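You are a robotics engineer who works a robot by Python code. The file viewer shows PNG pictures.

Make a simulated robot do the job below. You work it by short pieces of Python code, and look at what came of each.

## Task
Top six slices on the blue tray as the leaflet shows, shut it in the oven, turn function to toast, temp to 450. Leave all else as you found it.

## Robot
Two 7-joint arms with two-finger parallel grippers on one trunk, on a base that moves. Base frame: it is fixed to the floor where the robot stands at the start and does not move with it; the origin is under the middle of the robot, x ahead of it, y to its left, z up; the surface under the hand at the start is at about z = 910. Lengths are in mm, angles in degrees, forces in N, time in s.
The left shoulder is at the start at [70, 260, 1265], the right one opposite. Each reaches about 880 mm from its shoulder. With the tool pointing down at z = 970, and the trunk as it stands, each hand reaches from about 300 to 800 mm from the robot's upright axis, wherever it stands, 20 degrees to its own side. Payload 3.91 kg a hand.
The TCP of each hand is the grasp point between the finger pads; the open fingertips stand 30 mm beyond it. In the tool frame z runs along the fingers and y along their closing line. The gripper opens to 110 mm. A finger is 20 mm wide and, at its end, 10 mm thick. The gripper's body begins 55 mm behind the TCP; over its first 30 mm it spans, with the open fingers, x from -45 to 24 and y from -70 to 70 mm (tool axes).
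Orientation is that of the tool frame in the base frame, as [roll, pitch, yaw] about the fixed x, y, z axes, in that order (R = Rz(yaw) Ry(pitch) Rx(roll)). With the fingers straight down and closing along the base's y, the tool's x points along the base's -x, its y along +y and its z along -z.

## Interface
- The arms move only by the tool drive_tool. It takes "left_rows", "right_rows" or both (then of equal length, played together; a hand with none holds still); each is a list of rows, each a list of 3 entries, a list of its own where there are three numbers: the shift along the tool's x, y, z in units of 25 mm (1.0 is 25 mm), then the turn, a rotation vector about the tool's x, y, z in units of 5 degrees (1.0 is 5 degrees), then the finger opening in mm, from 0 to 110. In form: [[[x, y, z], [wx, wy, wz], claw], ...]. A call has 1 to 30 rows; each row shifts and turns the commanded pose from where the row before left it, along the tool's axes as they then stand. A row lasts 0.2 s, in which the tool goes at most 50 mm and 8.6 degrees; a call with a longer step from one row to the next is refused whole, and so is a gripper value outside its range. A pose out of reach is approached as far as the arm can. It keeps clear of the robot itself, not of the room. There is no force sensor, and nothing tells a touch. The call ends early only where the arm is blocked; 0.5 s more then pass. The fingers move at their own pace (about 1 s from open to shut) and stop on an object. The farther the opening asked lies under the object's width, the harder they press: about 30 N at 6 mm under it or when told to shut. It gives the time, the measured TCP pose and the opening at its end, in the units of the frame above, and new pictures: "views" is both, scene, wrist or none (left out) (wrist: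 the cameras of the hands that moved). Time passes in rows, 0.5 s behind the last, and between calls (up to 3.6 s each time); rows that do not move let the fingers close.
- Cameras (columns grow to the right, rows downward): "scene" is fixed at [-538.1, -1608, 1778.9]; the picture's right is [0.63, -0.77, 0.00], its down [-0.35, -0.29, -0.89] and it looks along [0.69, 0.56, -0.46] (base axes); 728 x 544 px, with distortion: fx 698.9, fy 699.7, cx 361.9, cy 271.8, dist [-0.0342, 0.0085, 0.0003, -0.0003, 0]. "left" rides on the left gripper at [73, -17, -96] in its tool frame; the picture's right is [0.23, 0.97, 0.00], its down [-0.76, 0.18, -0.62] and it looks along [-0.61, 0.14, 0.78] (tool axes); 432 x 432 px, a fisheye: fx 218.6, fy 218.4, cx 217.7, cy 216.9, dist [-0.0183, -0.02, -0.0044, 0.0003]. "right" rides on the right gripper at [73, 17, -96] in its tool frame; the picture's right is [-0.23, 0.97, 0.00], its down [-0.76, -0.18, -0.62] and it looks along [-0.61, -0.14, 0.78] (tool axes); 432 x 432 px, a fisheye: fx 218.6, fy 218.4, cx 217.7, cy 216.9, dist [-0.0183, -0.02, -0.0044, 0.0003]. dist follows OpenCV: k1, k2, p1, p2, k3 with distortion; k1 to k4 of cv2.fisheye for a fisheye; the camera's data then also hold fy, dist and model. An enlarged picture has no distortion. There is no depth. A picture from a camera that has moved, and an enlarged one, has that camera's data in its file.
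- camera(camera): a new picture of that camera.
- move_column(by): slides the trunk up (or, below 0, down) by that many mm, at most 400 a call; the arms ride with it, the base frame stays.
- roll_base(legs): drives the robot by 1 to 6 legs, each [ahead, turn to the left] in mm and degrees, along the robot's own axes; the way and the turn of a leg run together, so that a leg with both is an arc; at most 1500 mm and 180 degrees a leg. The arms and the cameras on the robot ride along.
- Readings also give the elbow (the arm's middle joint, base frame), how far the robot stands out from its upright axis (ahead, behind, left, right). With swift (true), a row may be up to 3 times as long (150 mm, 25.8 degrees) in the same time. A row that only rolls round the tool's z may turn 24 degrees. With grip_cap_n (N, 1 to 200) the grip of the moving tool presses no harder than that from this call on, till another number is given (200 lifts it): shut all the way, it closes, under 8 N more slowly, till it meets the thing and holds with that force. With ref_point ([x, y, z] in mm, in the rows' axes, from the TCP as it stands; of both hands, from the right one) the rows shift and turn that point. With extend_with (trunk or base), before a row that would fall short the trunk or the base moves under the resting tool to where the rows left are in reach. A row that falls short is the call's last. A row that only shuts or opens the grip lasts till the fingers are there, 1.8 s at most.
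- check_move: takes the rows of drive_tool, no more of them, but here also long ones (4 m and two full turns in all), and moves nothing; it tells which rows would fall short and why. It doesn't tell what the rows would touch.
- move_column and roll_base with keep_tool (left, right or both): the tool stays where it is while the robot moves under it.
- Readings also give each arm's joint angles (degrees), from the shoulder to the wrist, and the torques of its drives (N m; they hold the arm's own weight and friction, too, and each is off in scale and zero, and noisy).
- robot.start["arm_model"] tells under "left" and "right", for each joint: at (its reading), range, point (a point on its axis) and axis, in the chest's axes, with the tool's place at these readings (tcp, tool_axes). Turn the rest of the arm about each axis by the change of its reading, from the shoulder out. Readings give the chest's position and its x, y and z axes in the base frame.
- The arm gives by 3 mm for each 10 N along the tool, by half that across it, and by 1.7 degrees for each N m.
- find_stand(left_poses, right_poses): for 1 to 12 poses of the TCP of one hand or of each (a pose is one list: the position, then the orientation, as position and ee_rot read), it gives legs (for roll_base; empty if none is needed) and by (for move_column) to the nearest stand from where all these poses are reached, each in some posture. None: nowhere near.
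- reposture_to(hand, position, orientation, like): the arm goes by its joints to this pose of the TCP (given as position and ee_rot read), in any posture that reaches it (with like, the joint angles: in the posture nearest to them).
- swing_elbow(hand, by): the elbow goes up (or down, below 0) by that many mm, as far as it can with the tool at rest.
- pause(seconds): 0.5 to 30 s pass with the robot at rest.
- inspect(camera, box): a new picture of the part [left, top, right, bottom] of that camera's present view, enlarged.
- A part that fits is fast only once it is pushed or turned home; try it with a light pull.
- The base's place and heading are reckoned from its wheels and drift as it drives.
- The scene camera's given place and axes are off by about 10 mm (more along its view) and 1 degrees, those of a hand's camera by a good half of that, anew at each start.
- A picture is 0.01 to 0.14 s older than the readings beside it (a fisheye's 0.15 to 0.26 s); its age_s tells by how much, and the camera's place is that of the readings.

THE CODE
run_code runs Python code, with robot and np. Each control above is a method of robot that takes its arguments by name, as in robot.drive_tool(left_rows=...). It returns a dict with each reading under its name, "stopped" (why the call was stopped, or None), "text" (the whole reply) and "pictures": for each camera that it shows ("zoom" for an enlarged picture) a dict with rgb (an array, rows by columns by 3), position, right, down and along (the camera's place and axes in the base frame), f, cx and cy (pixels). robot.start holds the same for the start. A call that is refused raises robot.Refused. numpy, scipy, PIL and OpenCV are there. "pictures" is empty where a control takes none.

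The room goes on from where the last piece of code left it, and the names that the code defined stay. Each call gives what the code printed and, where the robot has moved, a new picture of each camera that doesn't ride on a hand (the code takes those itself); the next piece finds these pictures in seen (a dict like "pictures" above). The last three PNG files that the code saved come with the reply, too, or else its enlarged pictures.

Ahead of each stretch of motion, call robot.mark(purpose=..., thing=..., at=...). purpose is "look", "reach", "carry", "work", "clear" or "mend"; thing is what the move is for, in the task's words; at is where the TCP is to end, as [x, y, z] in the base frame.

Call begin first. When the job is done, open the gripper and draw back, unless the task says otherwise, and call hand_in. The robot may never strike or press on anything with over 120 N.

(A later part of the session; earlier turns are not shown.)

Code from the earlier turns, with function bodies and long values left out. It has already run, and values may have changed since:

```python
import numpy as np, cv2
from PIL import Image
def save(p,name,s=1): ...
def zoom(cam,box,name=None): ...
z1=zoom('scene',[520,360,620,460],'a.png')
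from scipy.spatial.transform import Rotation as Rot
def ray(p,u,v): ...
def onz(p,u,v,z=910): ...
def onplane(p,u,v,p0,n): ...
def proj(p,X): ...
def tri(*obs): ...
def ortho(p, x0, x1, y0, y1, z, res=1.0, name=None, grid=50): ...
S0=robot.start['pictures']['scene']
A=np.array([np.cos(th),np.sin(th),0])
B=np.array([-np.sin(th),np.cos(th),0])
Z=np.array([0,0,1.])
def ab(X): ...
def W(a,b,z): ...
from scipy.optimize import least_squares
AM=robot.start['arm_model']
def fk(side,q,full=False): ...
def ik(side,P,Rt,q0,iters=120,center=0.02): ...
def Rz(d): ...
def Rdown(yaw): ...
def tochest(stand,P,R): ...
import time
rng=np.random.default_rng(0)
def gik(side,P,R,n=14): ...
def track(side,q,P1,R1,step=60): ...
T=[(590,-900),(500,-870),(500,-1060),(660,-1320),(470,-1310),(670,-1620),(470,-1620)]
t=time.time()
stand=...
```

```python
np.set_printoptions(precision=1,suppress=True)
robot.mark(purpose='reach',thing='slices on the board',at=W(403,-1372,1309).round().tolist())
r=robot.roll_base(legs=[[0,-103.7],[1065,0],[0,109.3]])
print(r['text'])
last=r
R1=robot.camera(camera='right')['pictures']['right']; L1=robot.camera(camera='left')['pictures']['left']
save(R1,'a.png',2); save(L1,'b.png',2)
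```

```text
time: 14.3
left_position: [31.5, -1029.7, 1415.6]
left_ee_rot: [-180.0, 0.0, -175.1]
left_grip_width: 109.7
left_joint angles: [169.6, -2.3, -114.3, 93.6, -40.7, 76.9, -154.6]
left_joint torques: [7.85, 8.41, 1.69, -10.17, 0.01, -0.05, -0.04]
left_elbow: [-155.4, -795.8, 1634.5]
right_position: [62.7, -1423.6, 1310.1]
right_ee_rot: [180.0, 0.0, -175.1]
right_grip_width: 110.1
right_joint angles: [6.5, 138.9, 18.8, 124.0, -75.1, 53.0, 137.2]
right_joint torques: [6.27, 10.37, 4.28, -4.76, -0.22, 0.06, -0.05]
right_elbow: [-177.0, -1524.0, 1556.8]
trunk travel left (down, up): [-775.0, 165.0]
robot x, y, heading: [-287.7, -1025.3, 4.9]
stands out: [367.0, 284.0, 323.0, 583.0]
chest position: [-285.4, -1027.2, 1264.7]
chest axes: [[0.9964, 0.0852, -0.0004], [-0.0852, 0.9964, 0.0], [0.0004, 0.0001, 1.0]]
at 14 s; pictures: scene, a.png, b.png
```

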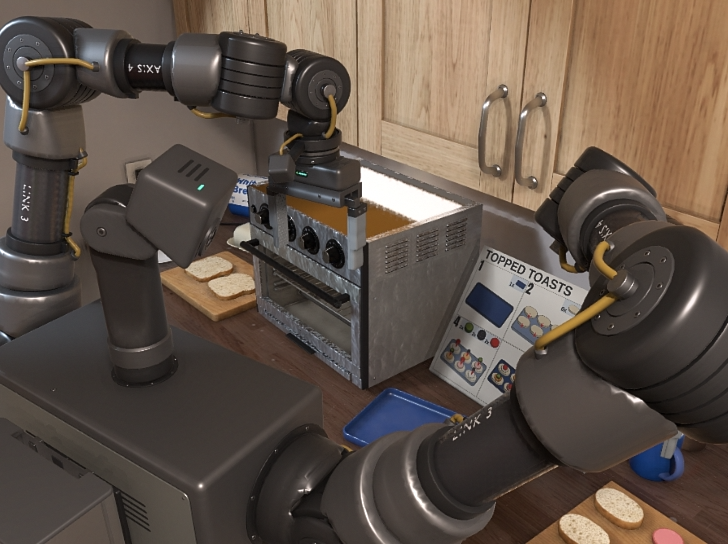

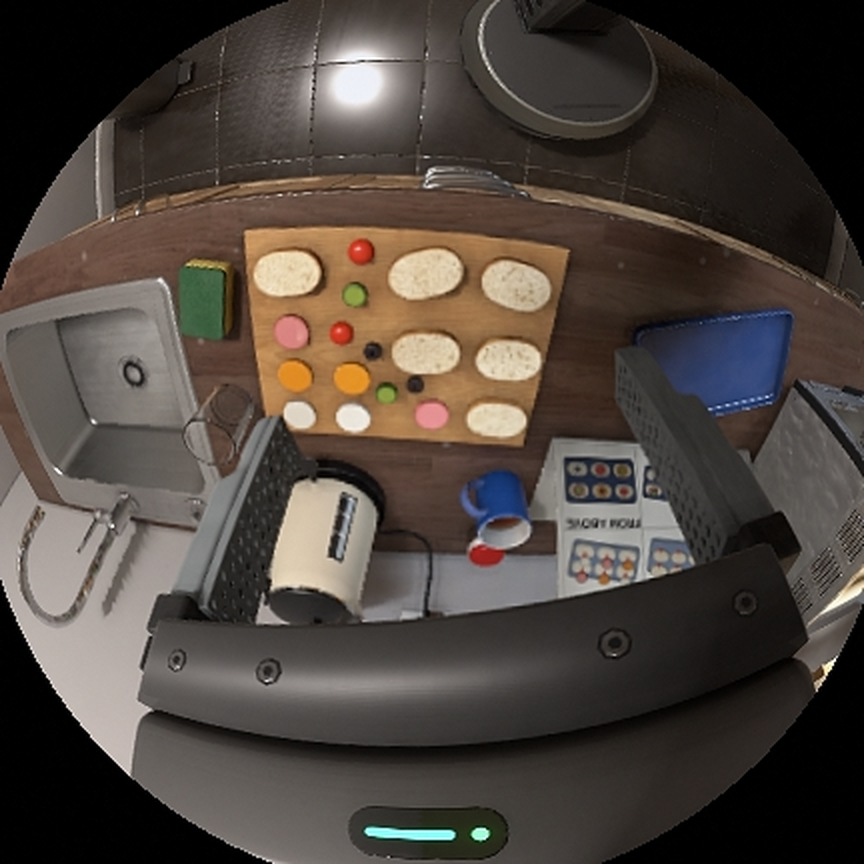

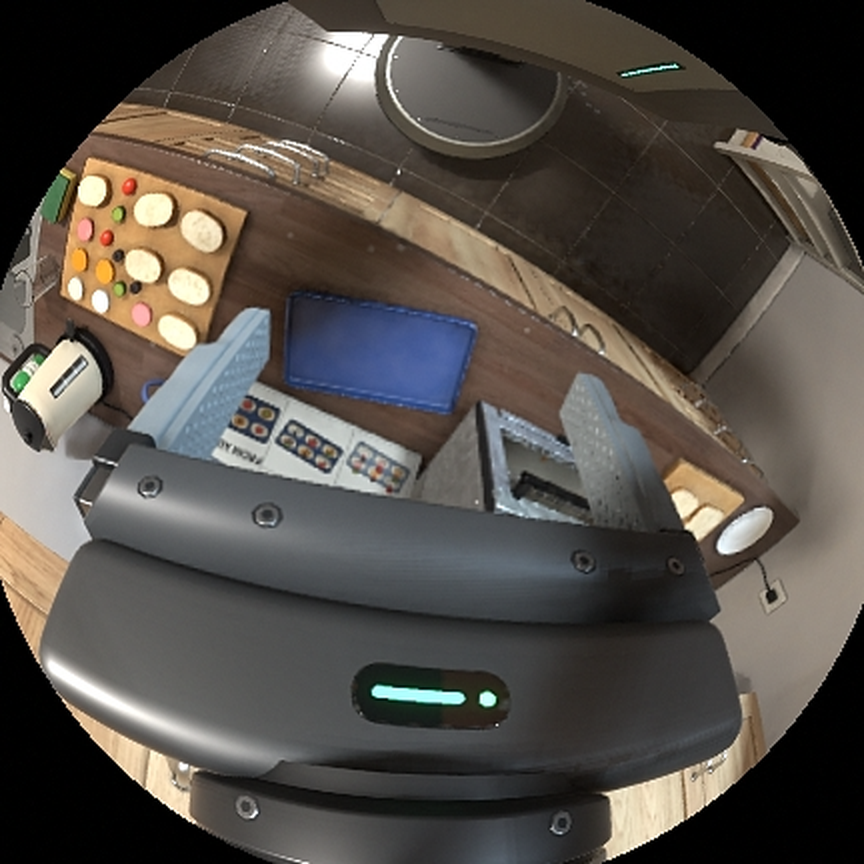

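```python
def orthoab(p,a0,a1,b0,b1,z,res=0.5,name=None,grid=50):
    xs=np.arange(a1,a0,-res); ys=np.arange(b1,b0,-res)
    Y,X=np.meshgrid(ys,xs)
    P=X.ravel()[:,None]*A+Y.ravel()[:,None]*B+z*Z
    uv=proj(p,P).astype(np.float32)
    raw=cv2.remap(p['rgb'].astype(np.uint8),uv[:,0].reshape(X.shape),uv[:,1].reshape(X.shape),cv2.INTER_CUBIC)
    im=np.ascontiguousarray(raw.copy())
    if grid:
        for x in np.arange(np.ceil(a0/grid)*grid,a1,grid):
            r=int(round((a1-x)/res)); cv2.putText(im,str(int(x)),(2,r+4),0,0.38,(0,255,0),1)
            for y in np.arange(np.ceil(b0/grid)*grid,b1,grid):
                cv2.circle(im,(int(round((b1-y)/res)),r),1,(0,255,0),-1)
        for y in np.arange(np.ceil(b0/grid)*grid,b1,grid):
            c=int((b1-y)/res); cv2.putText(im,str(int(y)),(c-18,12),0,0.35,(0,255,0),1)
    if name: Image.fromarray(im).save(name)
    return raw
ZR1=zoom('right',[115,105,290,230],'c.png')
ZL1=zoom('left',[25,70,130,185])
ZL1t=zoom('left',[135,135,250,215])
ZR1t=zoom('right',[305,140,410,220])
orthoab(ZR1,380,760,-1700,-1230,935,0.5,'a.png')
orthoab(ZL1,380,760,-1700,-1230,935,0.5,'b.png')
print(ab(ZR1['position']),ab(ZL1['position']))
```

```text
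[  293.2 -1381.4  1405.5] [  188.2 -1038.   1513.7]
at 14 s; pictures: c.png, a.png, b.png
```

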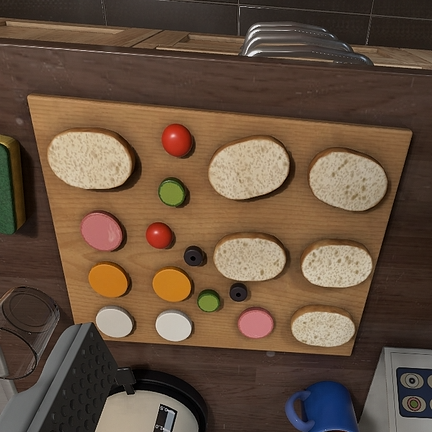

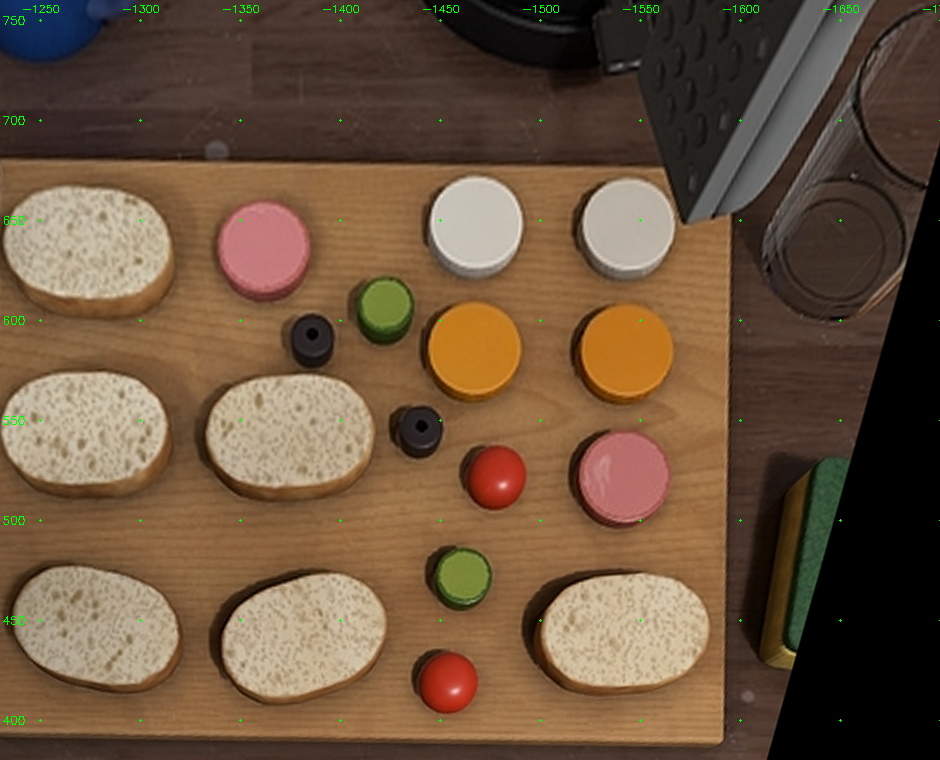

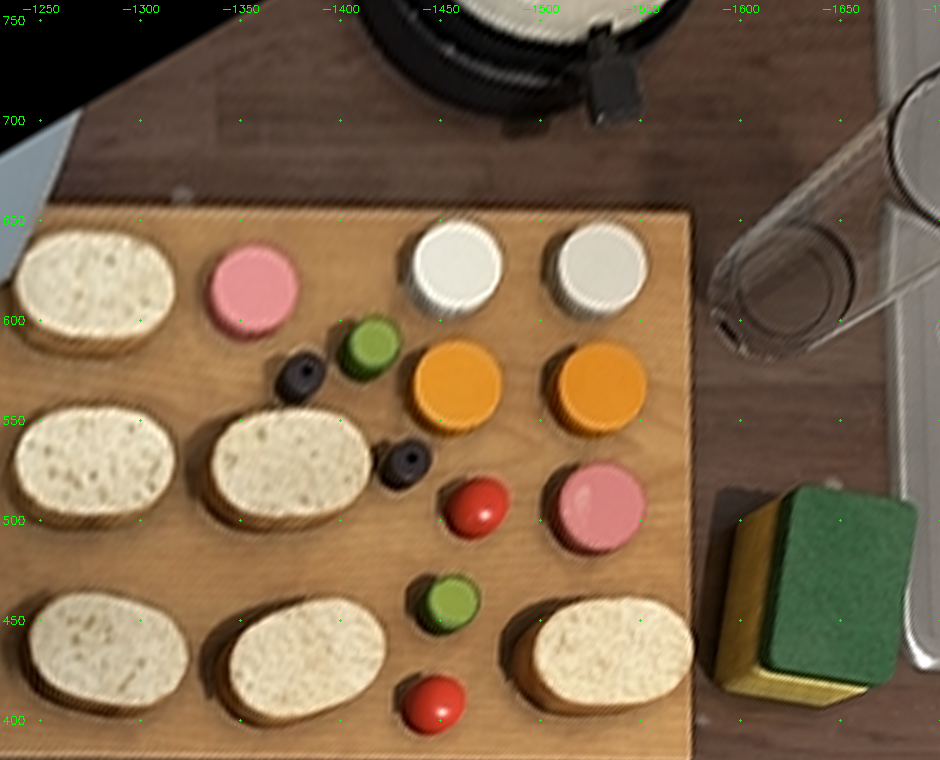

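```python
orthoab(ZL1t,400,720,-1180,-760,928,0.5,'a.png')
orthoab(ZR1t,400,720,-1180,-760,928,0.5,'b.png')
def pose(side,r=None):
    r=r or last
    return np.array(r[side+'_position'],float),Rot.from_euler('xyz',r[side+'_ee_rot'],degrees=True).as_matrix()
def rows_between(P0,R0_,P1,R1_,g,n=1):
    rv=Rot.from_matrix(R0_.T@R1_).as_rotvec(); out=[]; R=R0_; P=P0
    for i in range(1,n+1):
        Pn=P0+(P1-P0)*i/n; Rn=R0_@Rot.from_rotvec(rv*i/n).as_matrix()
        out.append([(R.T@(Pn-P)/25).tolist(),(np.degrees(Rot.from_matrix(R.T@Rn).as_rotvec())/5).tolist(),float(g)])
        P,R=Pn,Rn
    return out
def chk(side,wps,g=80):
    P,R=pose(side); rows=[]
    for P1,R1_ in wps:
        rows+=rows_between(P,R,P1,R1_,g); P,R=P1,R1_
    r=robot.check_move(**{side+'_rows':rows}); return r
r=chk('right',[(W(440,-1280,1050),Rdown(90)),(W(440,-1280,955),Rdown(90)),(W(440,-1280,1020),Rdown(90)),(W(558,-876,1000),Rdown(107)),(W(558,-876,945),Rdown(107))])
print(r['text']); print(r.keys())
```

```text
right hand would fall short: row 4, 5 (row 4: joint 1, 2 at its end (1 is at the shoulder); short by 300.0 mm and 12.0 degrees; another posture of the arm reaches the last pose; with extend_with the robot looks for a place from which the rows are in reach)
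dict_keys(['stopped', 'text', 'right hand would fall short', 'pictures'])
at 14 s; pictures: scene, a.png, b.png
```

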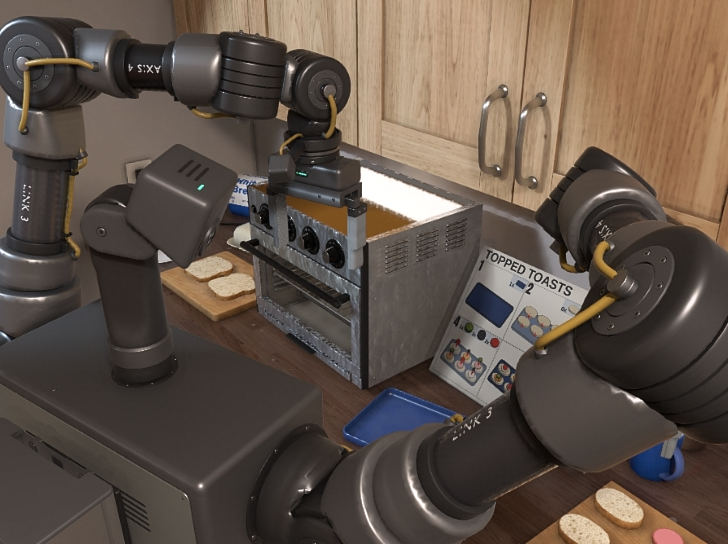

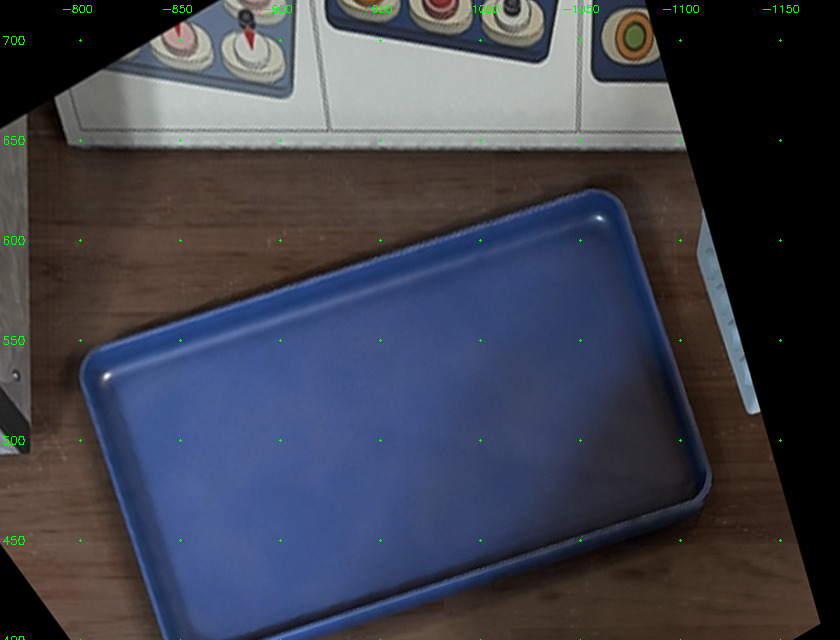

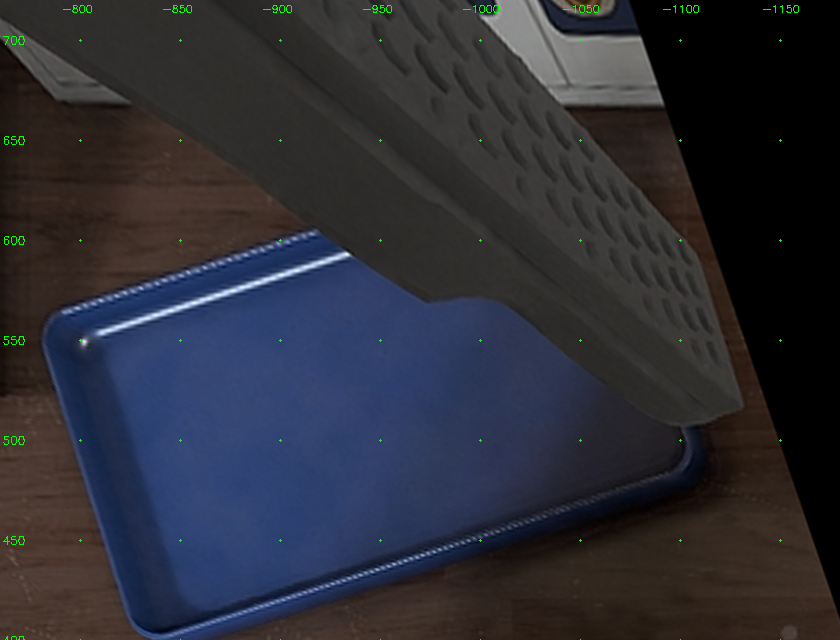

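```python
# leaflet plan view rectified (tray outer corners from edge lines)
def line(p,q): return np.cross([*p,1],[*q,1])
def inter(l,m): x=np.cross(l,m); return x[:2]/x[2]
top=line((256,163),(516,315)); rgt=line((524,340),(447,493)); bot=line((428,499),(174,337)); lft=line((168,315),(236,168))
src=np.float32([inter(top,lft),inter(top,rgt),inter(bot,rgt),inter(bot,lft)])
dst=np.float32([[0,0],[285,0],[285,168],[0,168]])*3+30
H=cv2.getPerspectiveTransform(src,dst)
Image.fromarray(cv2.warpPerspective(z1['rgb'].astype(np.uint8),H,(915,564))).save('a.png')
c=np.float32([[[270,230],[360,284],[454,341],[230,313],[319,369],[412,427]]])
print((cv2.perspectiveTransform(c,H)[0]-30)/3-[142.5,84])
def chest(r=None):
    r=r or last
    return np.array(r['chest position']),np.array(r['chest axes']).T
def ikw(side,P,R,q0):
    c,Rc=chest(); return ik(side,Rc.T@(P-c),Rc.T@R,q0)
def fkw(side,q):
    c,Rc=chest(); p,R,pts,ax=fk(side,q,True); return c+Rc@p,Rc@R,pts@Rc.T+c
np.set_printoptions(precision=0,suppress=True)
qh,e,m,el=ikw('right',W(545,-1300,1110),Rdown(90),[107,40,-118,110,-69,9,76]); print(qh,e,m)
qa=np.array(last['right_joint angles'])
for s in np.linspace(0,1,9):
    p,R,pts=fkw('right',qa+(qh-qa)*s); print(ab(p),ab(pts[3]),ab(pts[5]),(R[:,2]*100))
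for a,b,yw in [(510,-850,107),(530,-860,107),(455,-885,107),(580,-1035,107),(635,-1535,90),(440,-1540,90),(440,-1280,90),(415,-1452,90)]:
    c,Rc=chest(); print(a,b,track('right',qh,Rc.T@(W(a,b,950)-c),Rc.T@Rdown(yw)))
```

```text
[[-91.  -40.5]
 [  0.4 -40.4]
 [ 92.2 -39.8]
 [-91.9  39.4]
 [  0.4  39.8]
 [ 92.7  39.8]]
[ 125.   48. -125.  102.  -78.   21.   66.] 2.478971334890535e-13 5.944993168942773
[  366. -1376.  1310.] [  154. -1523.  1558.] [  366. -1376.  1500.] [  -0.   -0. -100.]
[  370. -1439.  1279.] [  122. -1594.  1491.] [  359. -1480.  1464.] [ 11.  20. -97.]
[  381. -1466.  1222.] [  121. -1641.  1411.] [  366. -1543.  1395.] [ 16.  38. -91.]
[  402. -1452.  1160.] [  151. -1659.  1335.] [  393. -1556.  1319.] [ 16.  52. -84.]
[  428. -1408.  1110.] [  206. -1652.  1282.] [  436. -1524.  1260.] [  9.  61. -79.]
[  454. -1351.  1078.] [  273. -1622.  1262.] [  479. -1463.  1230.] [ -0.  60. -80.]
[  478. -1304.  1066.] [  334. -1579.  1280.] [  513. -1394.  1230.] [ -8.  50. -86.]
[  507. -1285.  1073.] [  375. -1528.  1332.] [  534. -1335.  1255.] [ -8.  29. -95.]
[  545. -1300.  1110.] [  385. -1477.  1407.] [  545. -1300.  1300.] [  -0.   -0. -100.]
510 -850 (array([  94.,  -19., -124.,   42.,  -68.,   28.,   65.]), np.float64(7.572825800018754e-13), np.float64(4.3668718910022974), np.float64(80.87389000375924))
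530 -860 (array([  93.,  -19., -127.,   37.,  -67.,   32.,   62.]), np.float64(6.069028125736364e-13), np.float64(4.034440934103301), np.float64(82.42938316366957))
455 -885 (array([  97.,   -8., -115.,   72.,  -67.,   14.,   82.]), np.float64(5.824241045621757e-13), np.float64(9.270235826657128), np.float64(61.66823831742507))
580 -1035 (array([  97.,   11., -118.,   69.,  -67.,   15.,   60.]), np.float64(5.288639431089268e-13), np.float64(9.470450482187232), np.float64(41.66411941904808))
635 -1535 (array([  95.,   55., -122.,   47.,  -71.,   21.,   12.]), np.float64(5.30940196439703e-13), np.float64(6.305990362796649), np.float64(61.276181666795274))
440 -1540 (array([ 101.,   89., -112.,  105.,  -80.,   -2.,   33.]), np.float64(3.87080375743822e-13), np.float64(1.2670074733317023), np.float64(44.8902016539314))
440 -1280 (array([ 101.,   54., -118.,  124.,  -70.,   -5.,   85.]), np.float64(5.093090145001439e-13), np.float64(8.24076495038922), np.float64(28.048266669599833))
415 -1452 (array([ 103.,   83., -116.,  121.,  -78.,   -5.,   54.]), np.float64(3.7985197267399934e-13), np.float64(4.343536876259364), np.float64(36.28242897173801))
at 14 s; pictures: a.png
```

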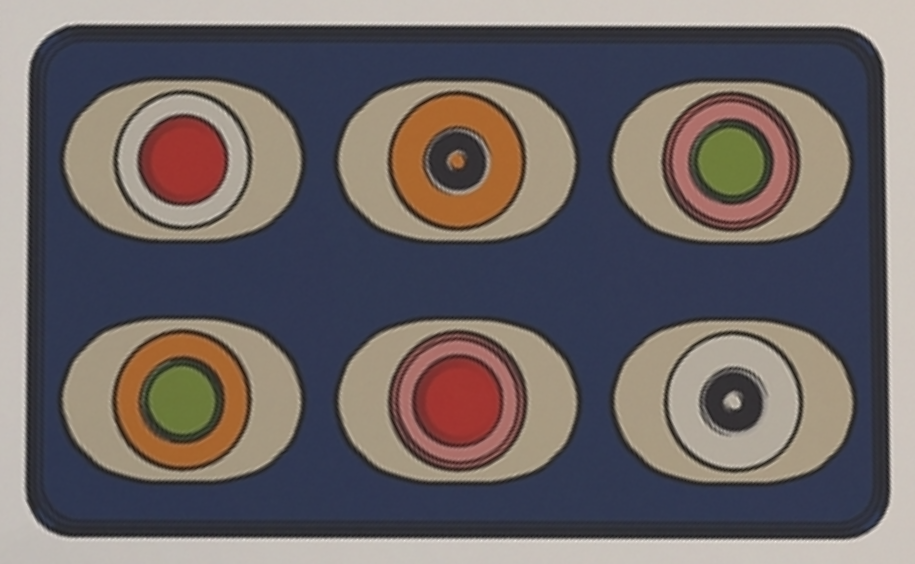

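```python
np.set_printoptions(precision=1,suppress=True)
def rpy(R): return Rot.from_matrix(R).as_euler('xyz',degrees=True).tolist()
Ph=W(543,-1285,1100)
qh,e,m,el=ikw('right',Ph,Rdown(90),[115,45,-122,105,-74,15,70])
VIEWS=[dict(side='right',pics=[R1,ZR1,ZR1t],pose=pose('right')),dict(side='left',pics=[L1,ZL1,ZL1t],pose=pose('left'))]
robot.mark(purpose='reach',thing='first slice',at=Ph.round().tolist())
last=robot.reposture_to(hand='right',position=Ph.tolist(),orientation=rpy(Rdown(90)),like=qh.tolist())
print(last['text'])
robot.pause(seconds=0.5) if False else None
R2=robot.camera(camera='right')['pictures']['right']; save(R2,'a.png',2)
```

```text
time: 18.7
left_position: [31.5, -1029.7, 1415.5]
left_ee_rot: [179.9, 0.0, -175.2]
left_grip_width: 109.7
left_joint angles: [169.5, -2.2, -114.2, 93.7, -40.9, 76.7, -154.6]
left_joint torques: [8.58, 9.32, 1.77, -10.27, 0.06, -0.05, -0.08]
left_elbow: [-150.1, -797.2, 1633.1]
right_position: [256.6, -1371.8, 1100.2]
right_ee_rot: [179.9, -0.1, -102.2]
right_grip_width: 110.1
right_joint angles: [124.3, 46.4, -126.0, 102.8, -75.4, 20.2, 68.6]
right_joint torques: [18.52, -5.42, 7.05, -2.4, -0.19, -0.1, 0.0]
right_elbow: [66.6, -1517.7, 1406.1]
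trunk travel left (down, up): [-775.0, 165.0]
robot x, y, heading: [-287.7, -1025.3, 4.8]
stands out: [580.0, 284.0, 323.0, 600.0]
chest position: [-286.1, -1027.2, 1265.5]
chest axes: [[0.9965, 0.0842, -0.0003], [-0.0842, 0.9965, 0.0001], [0.0003, 0.0, 1.0]]
at 19 s; pictures: scene, a.png
```

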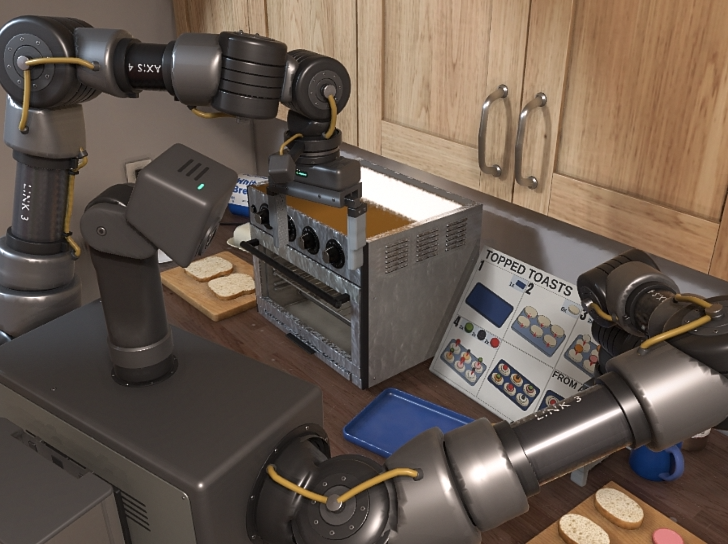

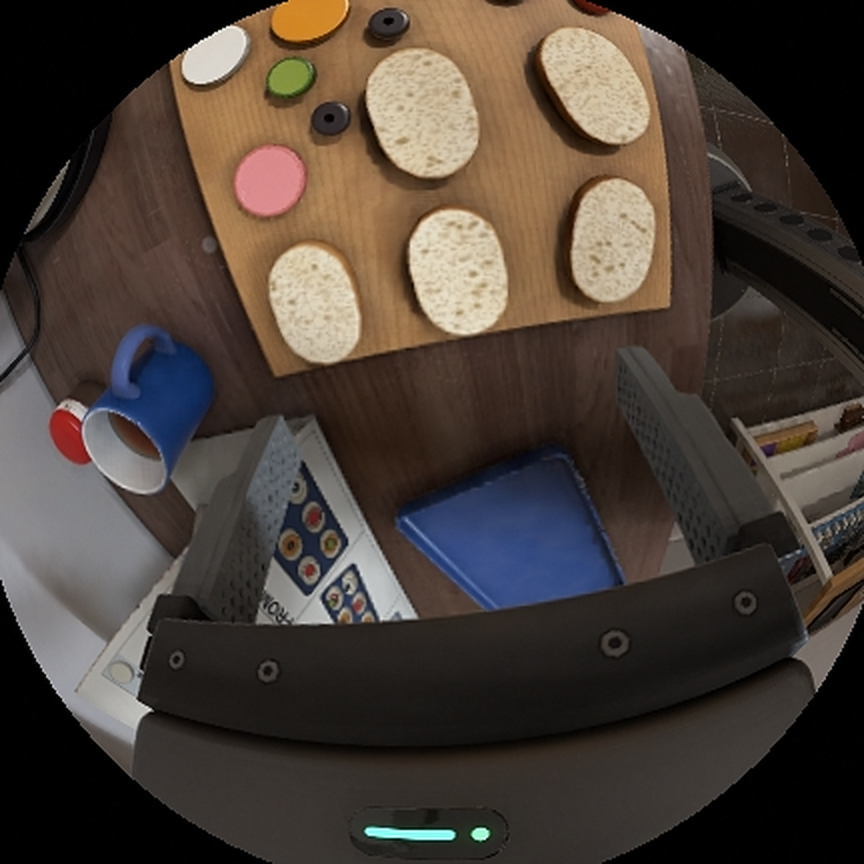

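```python
ZR2=zoom('right',[110,10,345,195])
ZR2b=zoom('right',[185,85,275,175])
ZR2t=zoom('right',[190,215,320,310])
VIEWS.append(dict(side='right',pics=[R2,ZR2,ZR2b,ZR2t],pose=pose('right')))
orthoab(ZR2,380,760,-1560,-1200,940,0.5,'a.png')
ZF1=zoom('right',[100,195,170,265],'b.png'); ZF2=zoom('right',[290,160,360,230],'c.png')
P,R=pose('right')
for zf_,sg in ((ZF1,-1),(ZF2,1)):
    print(proj(zf_,[P+R@np.array([x,sg*y,30]) for x in (10,-10) for y in (55,65)]))
print(R.T@(R2['position']-P), R.T@R2['right']*100,R.T@R2['down']*100,R.T@R2['along']*100)
```

```text
[[250.8   5.7]
 [182.9  20.2]
 [314.9 120.9]
 [251.5 133.3]]
[[ 35.6  62.2]
 [110.6  46.1]
 [ 35.2 185.7]
 [103.8 172.2]]
[ 72.5  18.3 -96. ] [-23.   97.3   0.1] [-76.1 -17.9 -62.4] [-60.7 -14.4  78.2]
at 19 s; pictures: a.png, b.png, c.png
```

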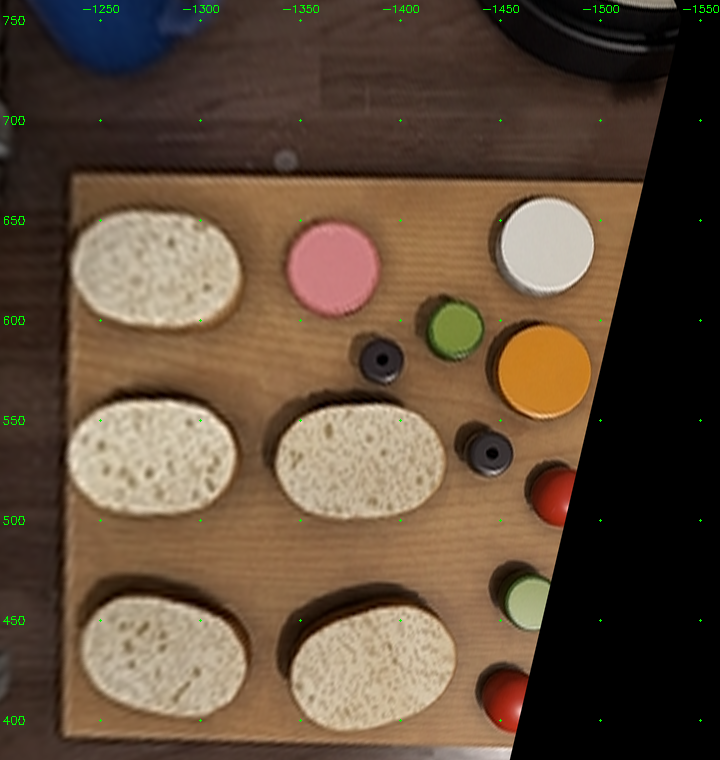

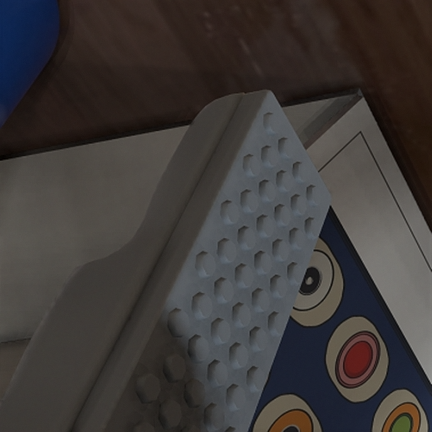

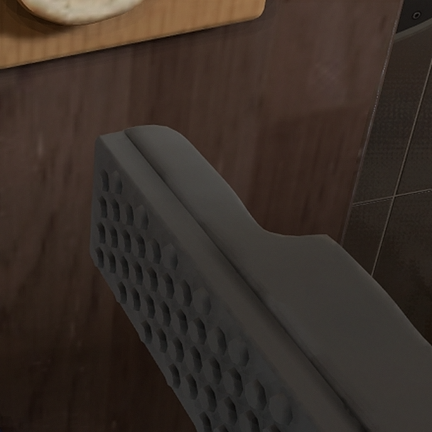

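```python
for zf_,sg,uvs in ((ZF1,-1,[(271,89),(331,203)]),(ZF2,1,[(98,135),(90,253)])):
    print({k:(v if k!='rgb' else v.shape) for k,v in zf_.items()})
    for u,v in uvs:
        X=onplane(zf_,u,v,P+R@np.array([0,sg*55,0]),R[:,1]); print(R.T@(X-P))
for sg,uvs in ((-1,[(281/2,416/2),(301/2,460/2)]),(1,[(617/2,348/2),(617/2,390/2)])):
    for u,v in uvs:
        X=onplane(R2,u-.25,v-.25,P+R@np.array([0,sg*55,0]),R[:,1]); print('raw',R.T@(X-P))
Pl,Rl=pose('left')
for sg,uvs in ((-1,[(269/2,310/2),(268/2,355/2)]),(1,[(581/2,374/2),(559/2,415/2)])):
    for u,v in uvs:
        X=onplane(L1,u-.25,v-.25,Pl+Rl@np.array([0,sg*55,0]),Rl[:,1]); print('left raw',Rl.T@(X-Pl))
```

```text
{'position': array([  223.6, -1438.7,  1196.4]), 'right': array([-0.9,  0.4,  0. ]), 'down': array([0.3, 0.7, 0.6]), 'along': array([ 0.3,  0.6, -0.8]), 'f': 1098.2, 'cx': 675.6, 'cy': 139.5, 'age_s': 0.218, 'rgb': (432, 432, 3)}
[  0.2 -55.   24.1]
[-19.8 -55.   22.8]
{'position': array([  223.6, -1438.7,  1196.4]), 'right': array([-0.9,  0.4,  0. ]), 'down': array([0.3, 0.7, 0.6]), 'along': array([ 0.3,  0.6, -0.8]), 'f': 946.7, 'cx': -326.6, 'cy': 333.5, 'age_s': 0.218, 'rgb': (432, 432, 3)}
[11.4 55.   5.4]
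[-6.2 55.   6.2]
raw [  0.6 -55.   23.2]
raw [-18.7 -55.   20.9]
raw [11.9 55.   5.5]
raw [-2.3 55.   5.5]
left raw [ 18.8 -55.   13.9]
left raw [  3.1 -55.   14.9]
left raw [ 5.2 55.  42.5]
left raw [-16.6  55.   44.6]
at 19 s; pictures: none, as the robot has not moved
```

```python
NOM={}
def nominal(side,pic,ps):
    P,R=ps; return R.T@(pic['position']-P), R.T@np.array([pic['right'],pic['down'],pic['along']]).T
for v in VIEWS: 
    t,Rm=nominal(v['side'],v['pics'][0],v['pose']); print(v['side'],t,Rm.T.ravel()*100)
def nomR(right,along):
    al=np.array(along,float); al/=np.linalg.norm(al); ri=np.array(right,float); ri-=al*(ri@al); ri/=np.linalg.norm(ri); return np.array([ri,np.cross(al,ri),al]).T
CAL={'right':np.zeros(6),'left':np.zeros(6)}
def fix(pic,side,c=None):
    c=CAL[side] if c is None else c
    Rc=np.array([pic['right'],pic['down'],pic['along']]).T
    q=dict(pic); q['position']=pic['position']+Rc@c[:3]
    Rn=Rc@Rot.from_rotvec(np.radians(c[3:])).as_matrix()
    q['right'],q['down'],q['along']=Rn.T
    return q
def gray(im): return cv2.cvtColor(im,cv2.COLOR_RGB2GRAY).astype(np.float32)
def match(p1,s1,p2,s2,centers,z,half=14,search=30,res=0.5,thr=0.6):
    out=[]; f1=fix(p1,s1); f2=fix(p2,s2)
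    for a,b in centers:
        t=gray(orthoab(f1,a-half,a+half,b-half,b+half,z,res,grid=0))
        h=half+search
        s=gray(orthoab(f2,a-h,a+h,b-h,b+h,z,res,grid=0))
        if t.min()<1: continue
        hp=lambda x: cv2.GaussianBlur(x,(0,0),1.2)-cv2.GaussianBlur(x,(0,0),8)
        m=cv2.matchTemplate(hp(s),hp(t),cv2.TM_CCOEFF_NORMED); _,mx,_,(x,y)=cv2.minMaxLoc(m)
        if mx<thr or x in(0,m.shape[1]-1) or y in(0,m.shape[0]-1): continue
        dx=(m[y,x-1]-m[y,x+1])/(2*(m[y,x-1]-2*m[y,x]+m[y,x+1])); dy=(m[y-1,x]-m[y+1,x])/(2*(m[y-1,x]-2*m[y,x]+m[y+1,x]))
        a2=a+search-(y+dy)*res; b2=b+search-(x+dx)*res
        out.append((proj(f1,W(a,b,z))[0],proj(f2,W(a2,b2,z))[0],mx,(a,b),(a2-a,b2-b)))
    return out
cs=[(a+da,b+db) for a,b in [(626,-1278),(532,-1276),(432,-1282),(530,-1380),(427,-1386)] for da,db in ((0,-18),(0,18))]
M1=match(ZR2,'right',ZR1,'right',cs,940,half=16)
M2=match(ZR2,'right',ZL1,'left',cs,940,half=16,thr=0.4)
for m in M1+M2: print(round(m[2],2),m[3],np.array(m[4]))
```

```text
right [ 71.8  17.7 -95.4] [-22.9  97.3   0.  -76.2 -17.9 -62.3 -60.6 -14.3  78.2]
left [ 72.4 -18.4 -98.1] [ 22.8  97.4  -0.  -76.1  17.8 -62.3 -60.7  14.3  78.2]
right [ 72.5  18.3 -96. ] [-23.   97.3   0.1 -76.1 -17.9 -62.4 -60.7 -14.4  78.2]
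0.81 (626, -1296) [9.5 3.5]
0.72 (626, -1260) [9.4 2.6]
0.86 (532, -1294) [12.1  3.2]
0.83 (532, -1258) [11.8  2.3]
0.82 (432, -1300) [14.4  2.9]
0.83 (432, -1264) [14.   2.3]
0.9 (530, -1398) [12.9  5.5]
0.82 (530, -1362) [12.6  4.5]
0.81 (427, -1404) [15.5  5. ]
0.79 (427, -1368) [15.1  4.1]
0.56 (626, -1296) [-11.5   3. ]
0.46 (626, -1260) [-11.4   0.4]
0.64 (532, -1294) [-4.6  1.6]
0.72 (532, -1258) [-5.  -1.1]
0.65 (432, -1300) [1.8 0.5]
0.65 (432, -1264) [ 1.5 -1.9]
0.55 (530, -1398) [-3.5  8.7]
0.5 (530, -1362) [-4.1  5.6]
0.51 (427, -1404) [3.8 6.7]
0.65 (427, -1368) [3.  3.7]
at 19 s; pictures: none, as the robot has not moved
```

```python
ZFL1=zoom('left',[100,140,160,200],'a.png'); ZFL2=zoom('left',[262,172,322,232],'b.png')
ZL2=zoom('left',[25,70,130,185],'c.png'); ZL2t=zoom('left',[135,135,250,215])
```

```text
at 19 s; pictures: a.png, b.png, c.png
```

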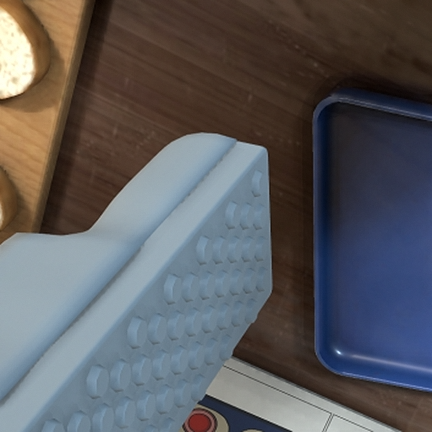

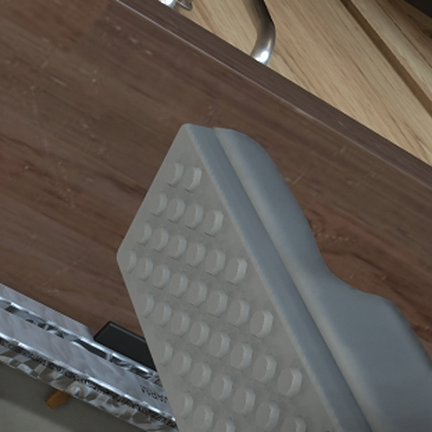

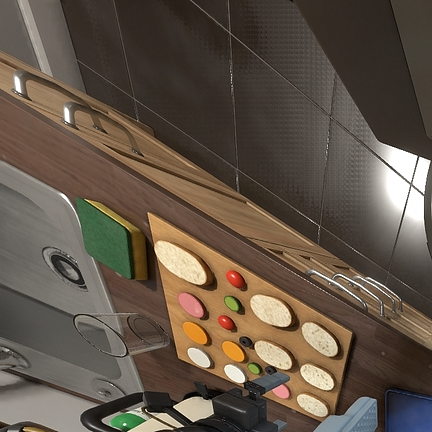

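```python
def toolpic(pic,side,ps):
    P,R=ps; q=dict(pic)
    q['position']=np.array([73,17 if side=='right' else -17,-96.])*0+R.T@(pic['position']-P)
    for k in('right','down','along'): q[k]=R.T@pic[k]
    return q
KNOWN=[]
for zf_,side,sg,uvs in ((ZF1,'right',-1,[(271,89),(331,203)]),(ZF2,'right',1,[(98,135),(90,253)]),(ZFL1,'left',-1,[(267,148),(272,289)]),(ZFL2,'left',1,[(184,124),(116,255)])):
    tp=toolpic(zf_,side,pose(side))
    for (u,v),x in zip(uvs,(10,-10)): KNOWN.append((tp,side,u,v,np.array([x,sg*55.3,30.])))
# tracks: list of (group, [(pic,side,viewid,u,v),...])
TR=[]
for m in M1: TR.append(('slice',[(ZR2,'right','R2',*m[0]),(ZR1,'right','R1',*m[1])]))
for m in M2: TR.append(('slice',[(ZR2,'right','R2',*m[0]),(ZL1,'left','L1',*m[1])]))
# olive holes and counter mark
def px(p,a,b,z): return tuple(proj(p,W(a,b,z))[0])
def o1(x,y): return (760-y*.5,-1230-x*.5,935)
def o2(x,y): return (760-y*.5,-1200-x*.5,940)
for g,r1,l1,r2 in (('olive',(312,334),(306,370),(382,360)),('olive',(421,426),(411,458),(492,453)),('counter',(217,151),(182,196),(286,160)),('free',(626,351),(602,385),None),('free',(474,349),(457,385),(545,370)),('free',(476,223),(457,265),(548,244)),('free',(264,246),(254,289),(334,267))):
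    t=[(ZR1,'right','R1',*px(ZR1,*o1(*r1))),(ZL1,'left','L1',*px(ZL1,*o1(*l1)))]
    if r2: t.append((ZR2,'right','R2',*px(ZR2,*o2(*r2))))
    TR.append((g,t))
def camray(p,u,v):
    o,d=ray(p,u,v); Rc=np.array([p['right'],p['down'],p['along']]).T; return o,Rc,Rc.T@d
def BA(TR,KNOWN,zprior={'counter':(910,3)},vs=(0.5,0.1),show=True):
    vids=sorted({o[2] for g,t in TR for o in t}); groups=sorted({g for g,t in TR if g!='free'})
    obs=[(i,o[1],vids.index(o[2]),*camray(o[0],o[3],o[4])) for i,(g,t) in enumerate(TR) for o in t]
    oi=np.array([o[0] for o in obs]); os_=np.array([o[1]=='left' for o in obs]).astype(int); ov=np.array([o[2] for o in obs])
    O=np.array([o[3] for o in obs]); RC=np.array([o[4] for o in obs]); D=np.array([o[5] for o in obs])
    kn=[(int(s=='left'),*camray(p,u,v),X) for p,s,u,v,X in KNOWN]
    gi=np.array([groups.index(g) if g!='free' else -1 for g,t in TR]); n=len(TR)
    def solve(x):
        c=x[:12].reshape(2,6)[os_]+x[12:12+6*len(vids)].reshape(-1,6)[ov]; gz=x[12+6*len(vids):]
        o=O+np.einsum('nij,nj->ni',RC,c[:,:3]); d=np.einsum('nij,nj->ni',RC,Rot.from_rotvec(np.radians(c[:,3:])).apply(D))
        M=np.eye(3)-d[:,:,None]*d[:,None,:]; Am=np.zeros((n,3,3)); bm=np.zeros((n,3))
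        np.add.at(Am,oi,M); np.add.at(bm,oi,np.einsum('nij,nj->ni',M,o))
        k=gi>=0; Am[k,2,2]+=2; bm[k,2]+=2*gz[gi[k]]
        X=np.linalg.solve(Am,bm[:,:,None])[:,:,0]
        return X,np.einsum('nij,nj->ni',M,X[oi]-o),(X[k,2]-gz[gi[k]])*1.41,gz
    def f(x):
        X,r,rz,gz=solve(x); out=[r.ravel()/0.5,rz/0.5]
        for s,o,Rc,d,Xk in kn:
            c=x[6*s:6*s+6]; oo=o+Rc@c[:3]; dd=Rc@Rot.from_rotvec(np.radians(c[3:])).apply(d)
            e=Xk-oo; out.append((e-dd*(e@dd))/0.6)
        out.append(x[:12]/np.array([6,6,6,.7,.7,.7]*2))
        out.append(x[12:12+6*len(vids)]/np.array(([vs[0]]*3+[vs[1]]*3)*len(vids)))
        for g,(z,s) in zprior.items():
            if g in groups: out.append([(gz[groups.index(g)]-z)/s])
        return np.concatenate(out)
    x0=np.r_[CAL['right'],CAL['left'],np.zeros(6*len(vids)),np.full(len(groups),930.)]
    s=least_squares(f,x0,loss='soft_l1',f_scale=2.0)
    X,r,rz,gz=solve(s.x); sd=np.sqrt(np.diag(np.linalg.inv(s.jac.T@s.jac)))
    if show:
        print('right',s.x[:6].round(2),sd[:6].round(2));print('left',s.x[6:12].round(2),sd[6:12].round(2))
        print(dict(zip(groups,gz.round(1))),sd[-len(groups):],'rms',np.sqrt((r**2).sum(1).mean()).round(2),'cost',round(s.cost,1))
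        print({v:s.x[12+6*i:18+6*i].round(2).tolist() for i,v in enumerate(vids)})
    return s.x,X
np.set_printoptions(precision=2,suppress=True)
x,X=BA(TR,KNOWN)
for (g,t),p in zip(TR,X):
    if g!='slice': print(g,ab(p))
CAL['right']=x[:6]; CAL['left']=x[6:12]
```

```text
right [ -4.99 -12.26   6.6   -0.41  -0.09  -0.09] [0.66 0.5  0.76 0.15 0.2  0.19]
left [ 8.48  2.19 -2.73 -0.41 -1.07 -0.09] [0.61 0.61 0.84 0.18 0.17 0.16]
{'counter': np.float64(908.8), 'olive': np.float64(935.7), 'slice': np.float64(938.8)} [1.61 1.38 1.03] rms 0.28 cost 21.0
{'L1': [-0.15, 0.06, 0.07, -0.01, -0.04, -0.0], 'R1': [-0.26, -0.23, -0.19, 0.06, -0.16, 0.02], 'R2': [-0.04, 0.35, 0.2, -0.09, 0.11, -0.05]}
olive [  583.29 -1393.65   935.64]
olive [  538.16 -1446.77   935.63]
counter [  696.13 -1345.29   908.66]
free [  578.69 -1549.67   930.23]
free [  578.89 -1474.16   930.99]
free [  640.82 -1475.23   931.55]
free [  630.22 -1370.58   929.92]
at 19 s; pictures: none, as the robot has not moved
```

```python
cs=[(490,-1260),(490,-1320),(488,-1380),(585,-1270),(585,-1335),(660,-1420),(485,-1430),(540,-1330)]
Mb=match(ZR2,'right',ZR1,'right',cs,922,half=10,search=6,thr=0.3)
for m in Mb:
    X,e=tri((fix(ZR2,'right'),*m[0]),(fix(ZR1,'right'),*m[1])); print(round(m[2],2),m[3],np.array(m[4]),ab(X),e)
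i1=orthoab(fix(ZR1,'right'),380,700,-1640,-1210,922,0.5,'a.png')
i2=orthoab(fix(ZR2,'right'),380,700,-1640,-1210,922,0.5,'b.png')
i3=orthoab(fix(ZL1,'left'),380,700,-1640,-1210,922,0.5,'c.png')
```

```text
0.55 (490, -1260) [0.56 2.89] [  490.16 -1258.5    921.95] [1.4, 1.4]
0.78 (490, -1320) [1.04 2.41] [  490.25 -1319.04   923.65] [1.2, 1.2]
0.86 (488, -1380) [1.33 2.56] [  488.31 -1378.65   924.9 ] [1.2, 1.2]
0.72 (585, -1270) [1.12 3.52] [  585.52 -1268.14   921.8 ] [1.7, 1.7]
0.88 (585, -1335) [1.1 3.3] [  584.48 -1333.62   924.5 ] [1.6, 1.6]
0.81 (660, -1420) [1.63 3.43] [  654.31 -1416.82   932.22] [1.1, 1.1]
0.88 (485, -1430) [1.92 2.25] [  485.52 -1428.16   926.05] [0.8, 0.8]
at 19 s; pictures: a.png, b.png, c.png
```

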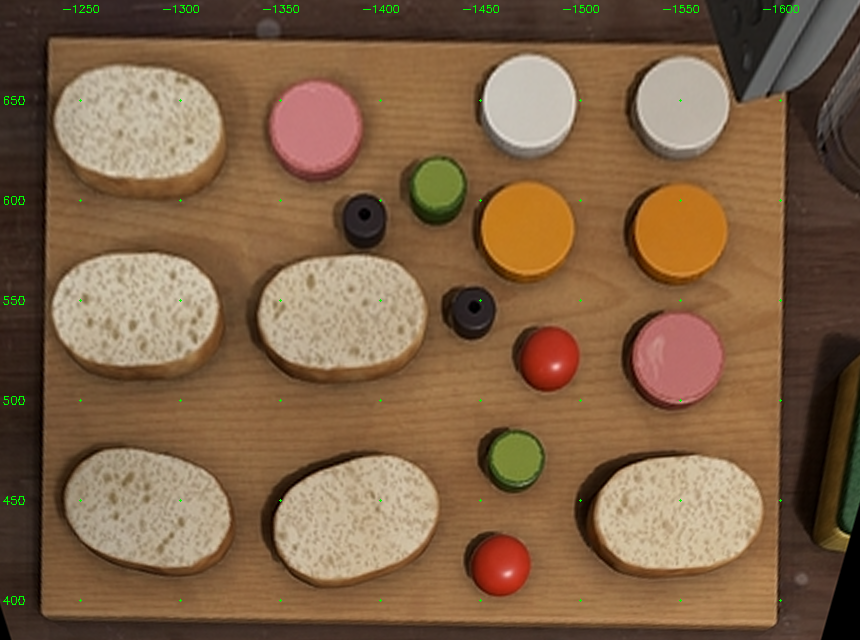

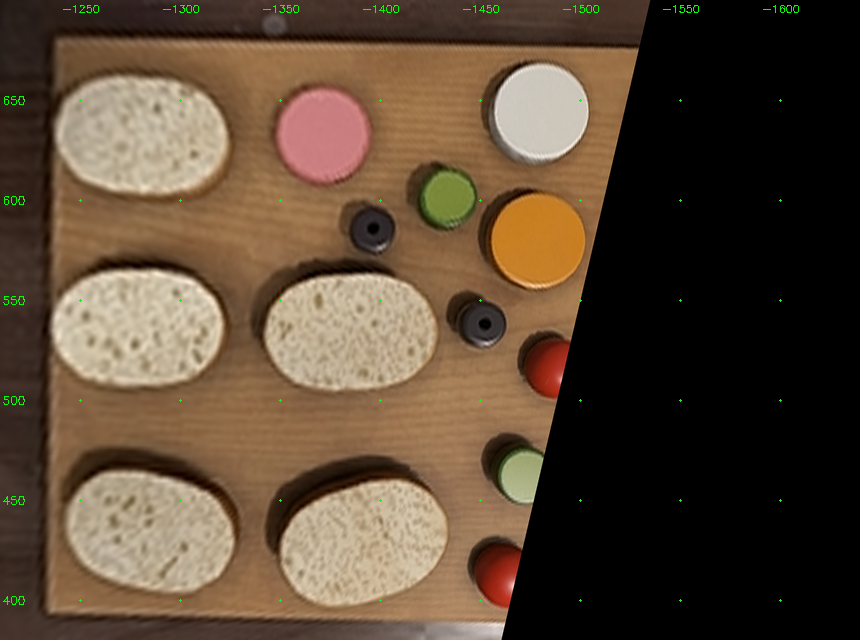

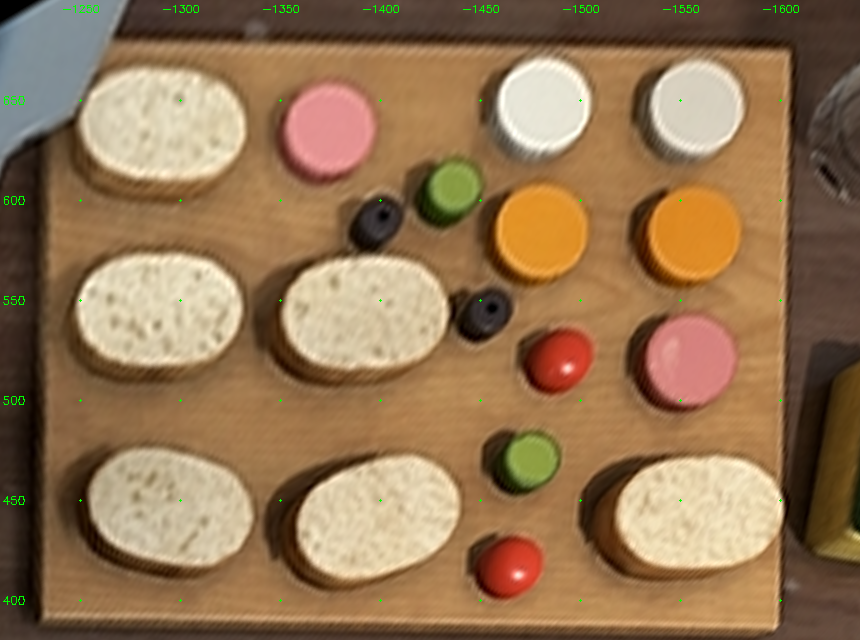

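```python
from scipy.spatial.transform import Slerp
def plan(P0,R0_,g0,wps,vmax=42,acc=16,wmax=7.5,rad=35,vend=5):
    # wps: (P,R,g); rounded polyline, eased speed; returns list of (P,R,g) per row
    Ps=[np.array(P0,float)]+[np.array(w[0],float) for w in wps]; Rs=[R0_]+[w[1] for w in wps]; gs=[g0]+[w[2] for w in wps]
    n=len(wps); sl=Slerp(np.arange(n+1),Rot.from_matrix(np.array(Rs)))
    L=[max(np.linalg.norm(Ps[i+1]-Ps[i]),1e-6) for i in range(n)]
    u=np.linspace(0,n,200*n+1); PP=np.stack([np.interp(u,np.arange(n+1),np.array(Ps)[:,k]) for k in range(3)],1)
    for i in range(1,n):
        r=min(rad,L[i-1]*.48,L[i]*.48); ua=i-r/L[i-1]; ub=i+r/L[i]
        pa=Ps[i]+(Ps[i-1]-Ps[i])*r/L[i-1]; pb=Ps[i]+(Ps[i+1]-Ps[i])*r/L[i]
        m=(u>ua)&(u<ub); t=np.where(u[m]<i,.5*(u[m]-ua)/(i-ua),.5+.5*(u[m]-i)/(ub-i))[:,None]
        PP[m]=(1-t)**2*pa+2*t*(1-t)*Ps[i]+t*t*pb
    RR=sl(u); da=np.degrees((RR[:-1].inv()*RR[1:]).magnitude()); dp=np.linalg.norm(np.diff(PP,axis=0),axis=1)
    ds=np.maximum(np.maximum(dp,da*vmax/wmax),1e-6); s=np.r_[0,np.cumsum(ds)]
    v=np.minimum(vmax,np.minimum(np.sqrt(vend**2+2*acc*s),np.sqrt(vend**2*.3+2*acc*.6*(s[-1]-s))))
    t=np.r_[0,np.cumsum(ds/((v[1:]+v[:-1])/2))]; N=max(1,int(np.ceil(t[-1])))
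    uu=np.interp(np.arange(1,N+1)*t[-1]/N,t,u)
    return [(np.array([np.interp(x,u,PP[:,k]) for k in range(3)]),sl(min(x,n)).as_matrix(),float(np.interp(x,np.arange(n+1),gs))) for x in uu]
def torows(P,R,seq):
    rows=[]
    for Pn,Rn,g in seq:
        rows.append([(R.T@(Pn-P)/25).tolist(),(np.degrees(Rot.from_matrix(R.T@Rn).as_rotvec())/5).tolist(),float(np.clip(g,0,110))]); P,R=Pn,Rn
    return rows
G={'right':110.,'left':110.}
def report(side):
    P,R=pose(side); yaw=np.degrees(np.arctan2(-R[1,0],-R[0,0]))+12.4
    print(side,'t',last['time'],'ab',ab(P).round(1),'yaw %.1f'%yaw,'tz',ab(R[:,2]).round(3),'grip',last[side+'_grip_width'],'q',np.round(last[side+'_joint angles']),'stop',last['stopped'])
def run(side,seq,**kw):
    global last
    for i in range(0,len(seq),30):
        P,R=pose(side); rows=torows(P,R,seq[i:i+30])
        last=robot.drive_tool(**{side+'_rows':rows},**kw); G[side]=rows[-1][2]
        if last['stopped']: break
    report(side)
    e=np.linalg.norm(pose(side)[0]-seq[-1][0])
    if last['stopped'] or e>4: print('!!! off by',round(e,1)); print(last['text']); return False
    return True
def go(side,wps,kw={},**pk):
    P,R=pose(side); return run(side,plan(P,R,G[side],wps,**pk),**kw)
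def mark(p,t,P): robot.mark(purpose=p,thing=t,at=[float(round(x)) for x in P])
mark('reach','first slice',W(537,-1281,955))
go('right',[(W(537,-1281,1000),Rdown(90),74)])
R3=robot.camera(camera='right')['pictures']['right']; save(R3,'a.png',2)
def zoomat(side,X,rad,name=None):
    pic=fix(robot.camera(camera=side)['pictures'][side],side) if side!='scene' else S0
    pts=[np.array(X)+rad*np.array([np.cos(t),np.sin(t),0]) for t in np.linspace(0,6.28,16)]
    uv=proj(pic,pts); lo=uv.min(0); hi=uv.max(0); c=(lo+hi)/2; h=max((hi-lo).max()/2,12)
    wv,hv=(432,432) if side!='scene' else (728,544)
    box=[int(max(0,c[0]-h)),int(max(0,c[1]-h)),int(min(wv,c[0]+h)),int(min(hv,c[1]+h))]
    return zoom(side,box,name)
ZR3=zoomat('right',W(537,-1281,939),60,'b.png'); ZR3w=zoom('right',[70,10,380,260])
orthoab(fix(ZR3,'right'),470,600,-1350,-1210,939,0.25,'c.png',10);
```

```text
right t 20.6 ab [  535.  -1281.2  1000.2] yaw 89.8 tz [-0. -0. -1.] grip 78.9 q [ 113.   47. -129.  105.  -66.   10.   72.] stop None
at 21 s; pictures: scene, a.png, b.png, c.png
```

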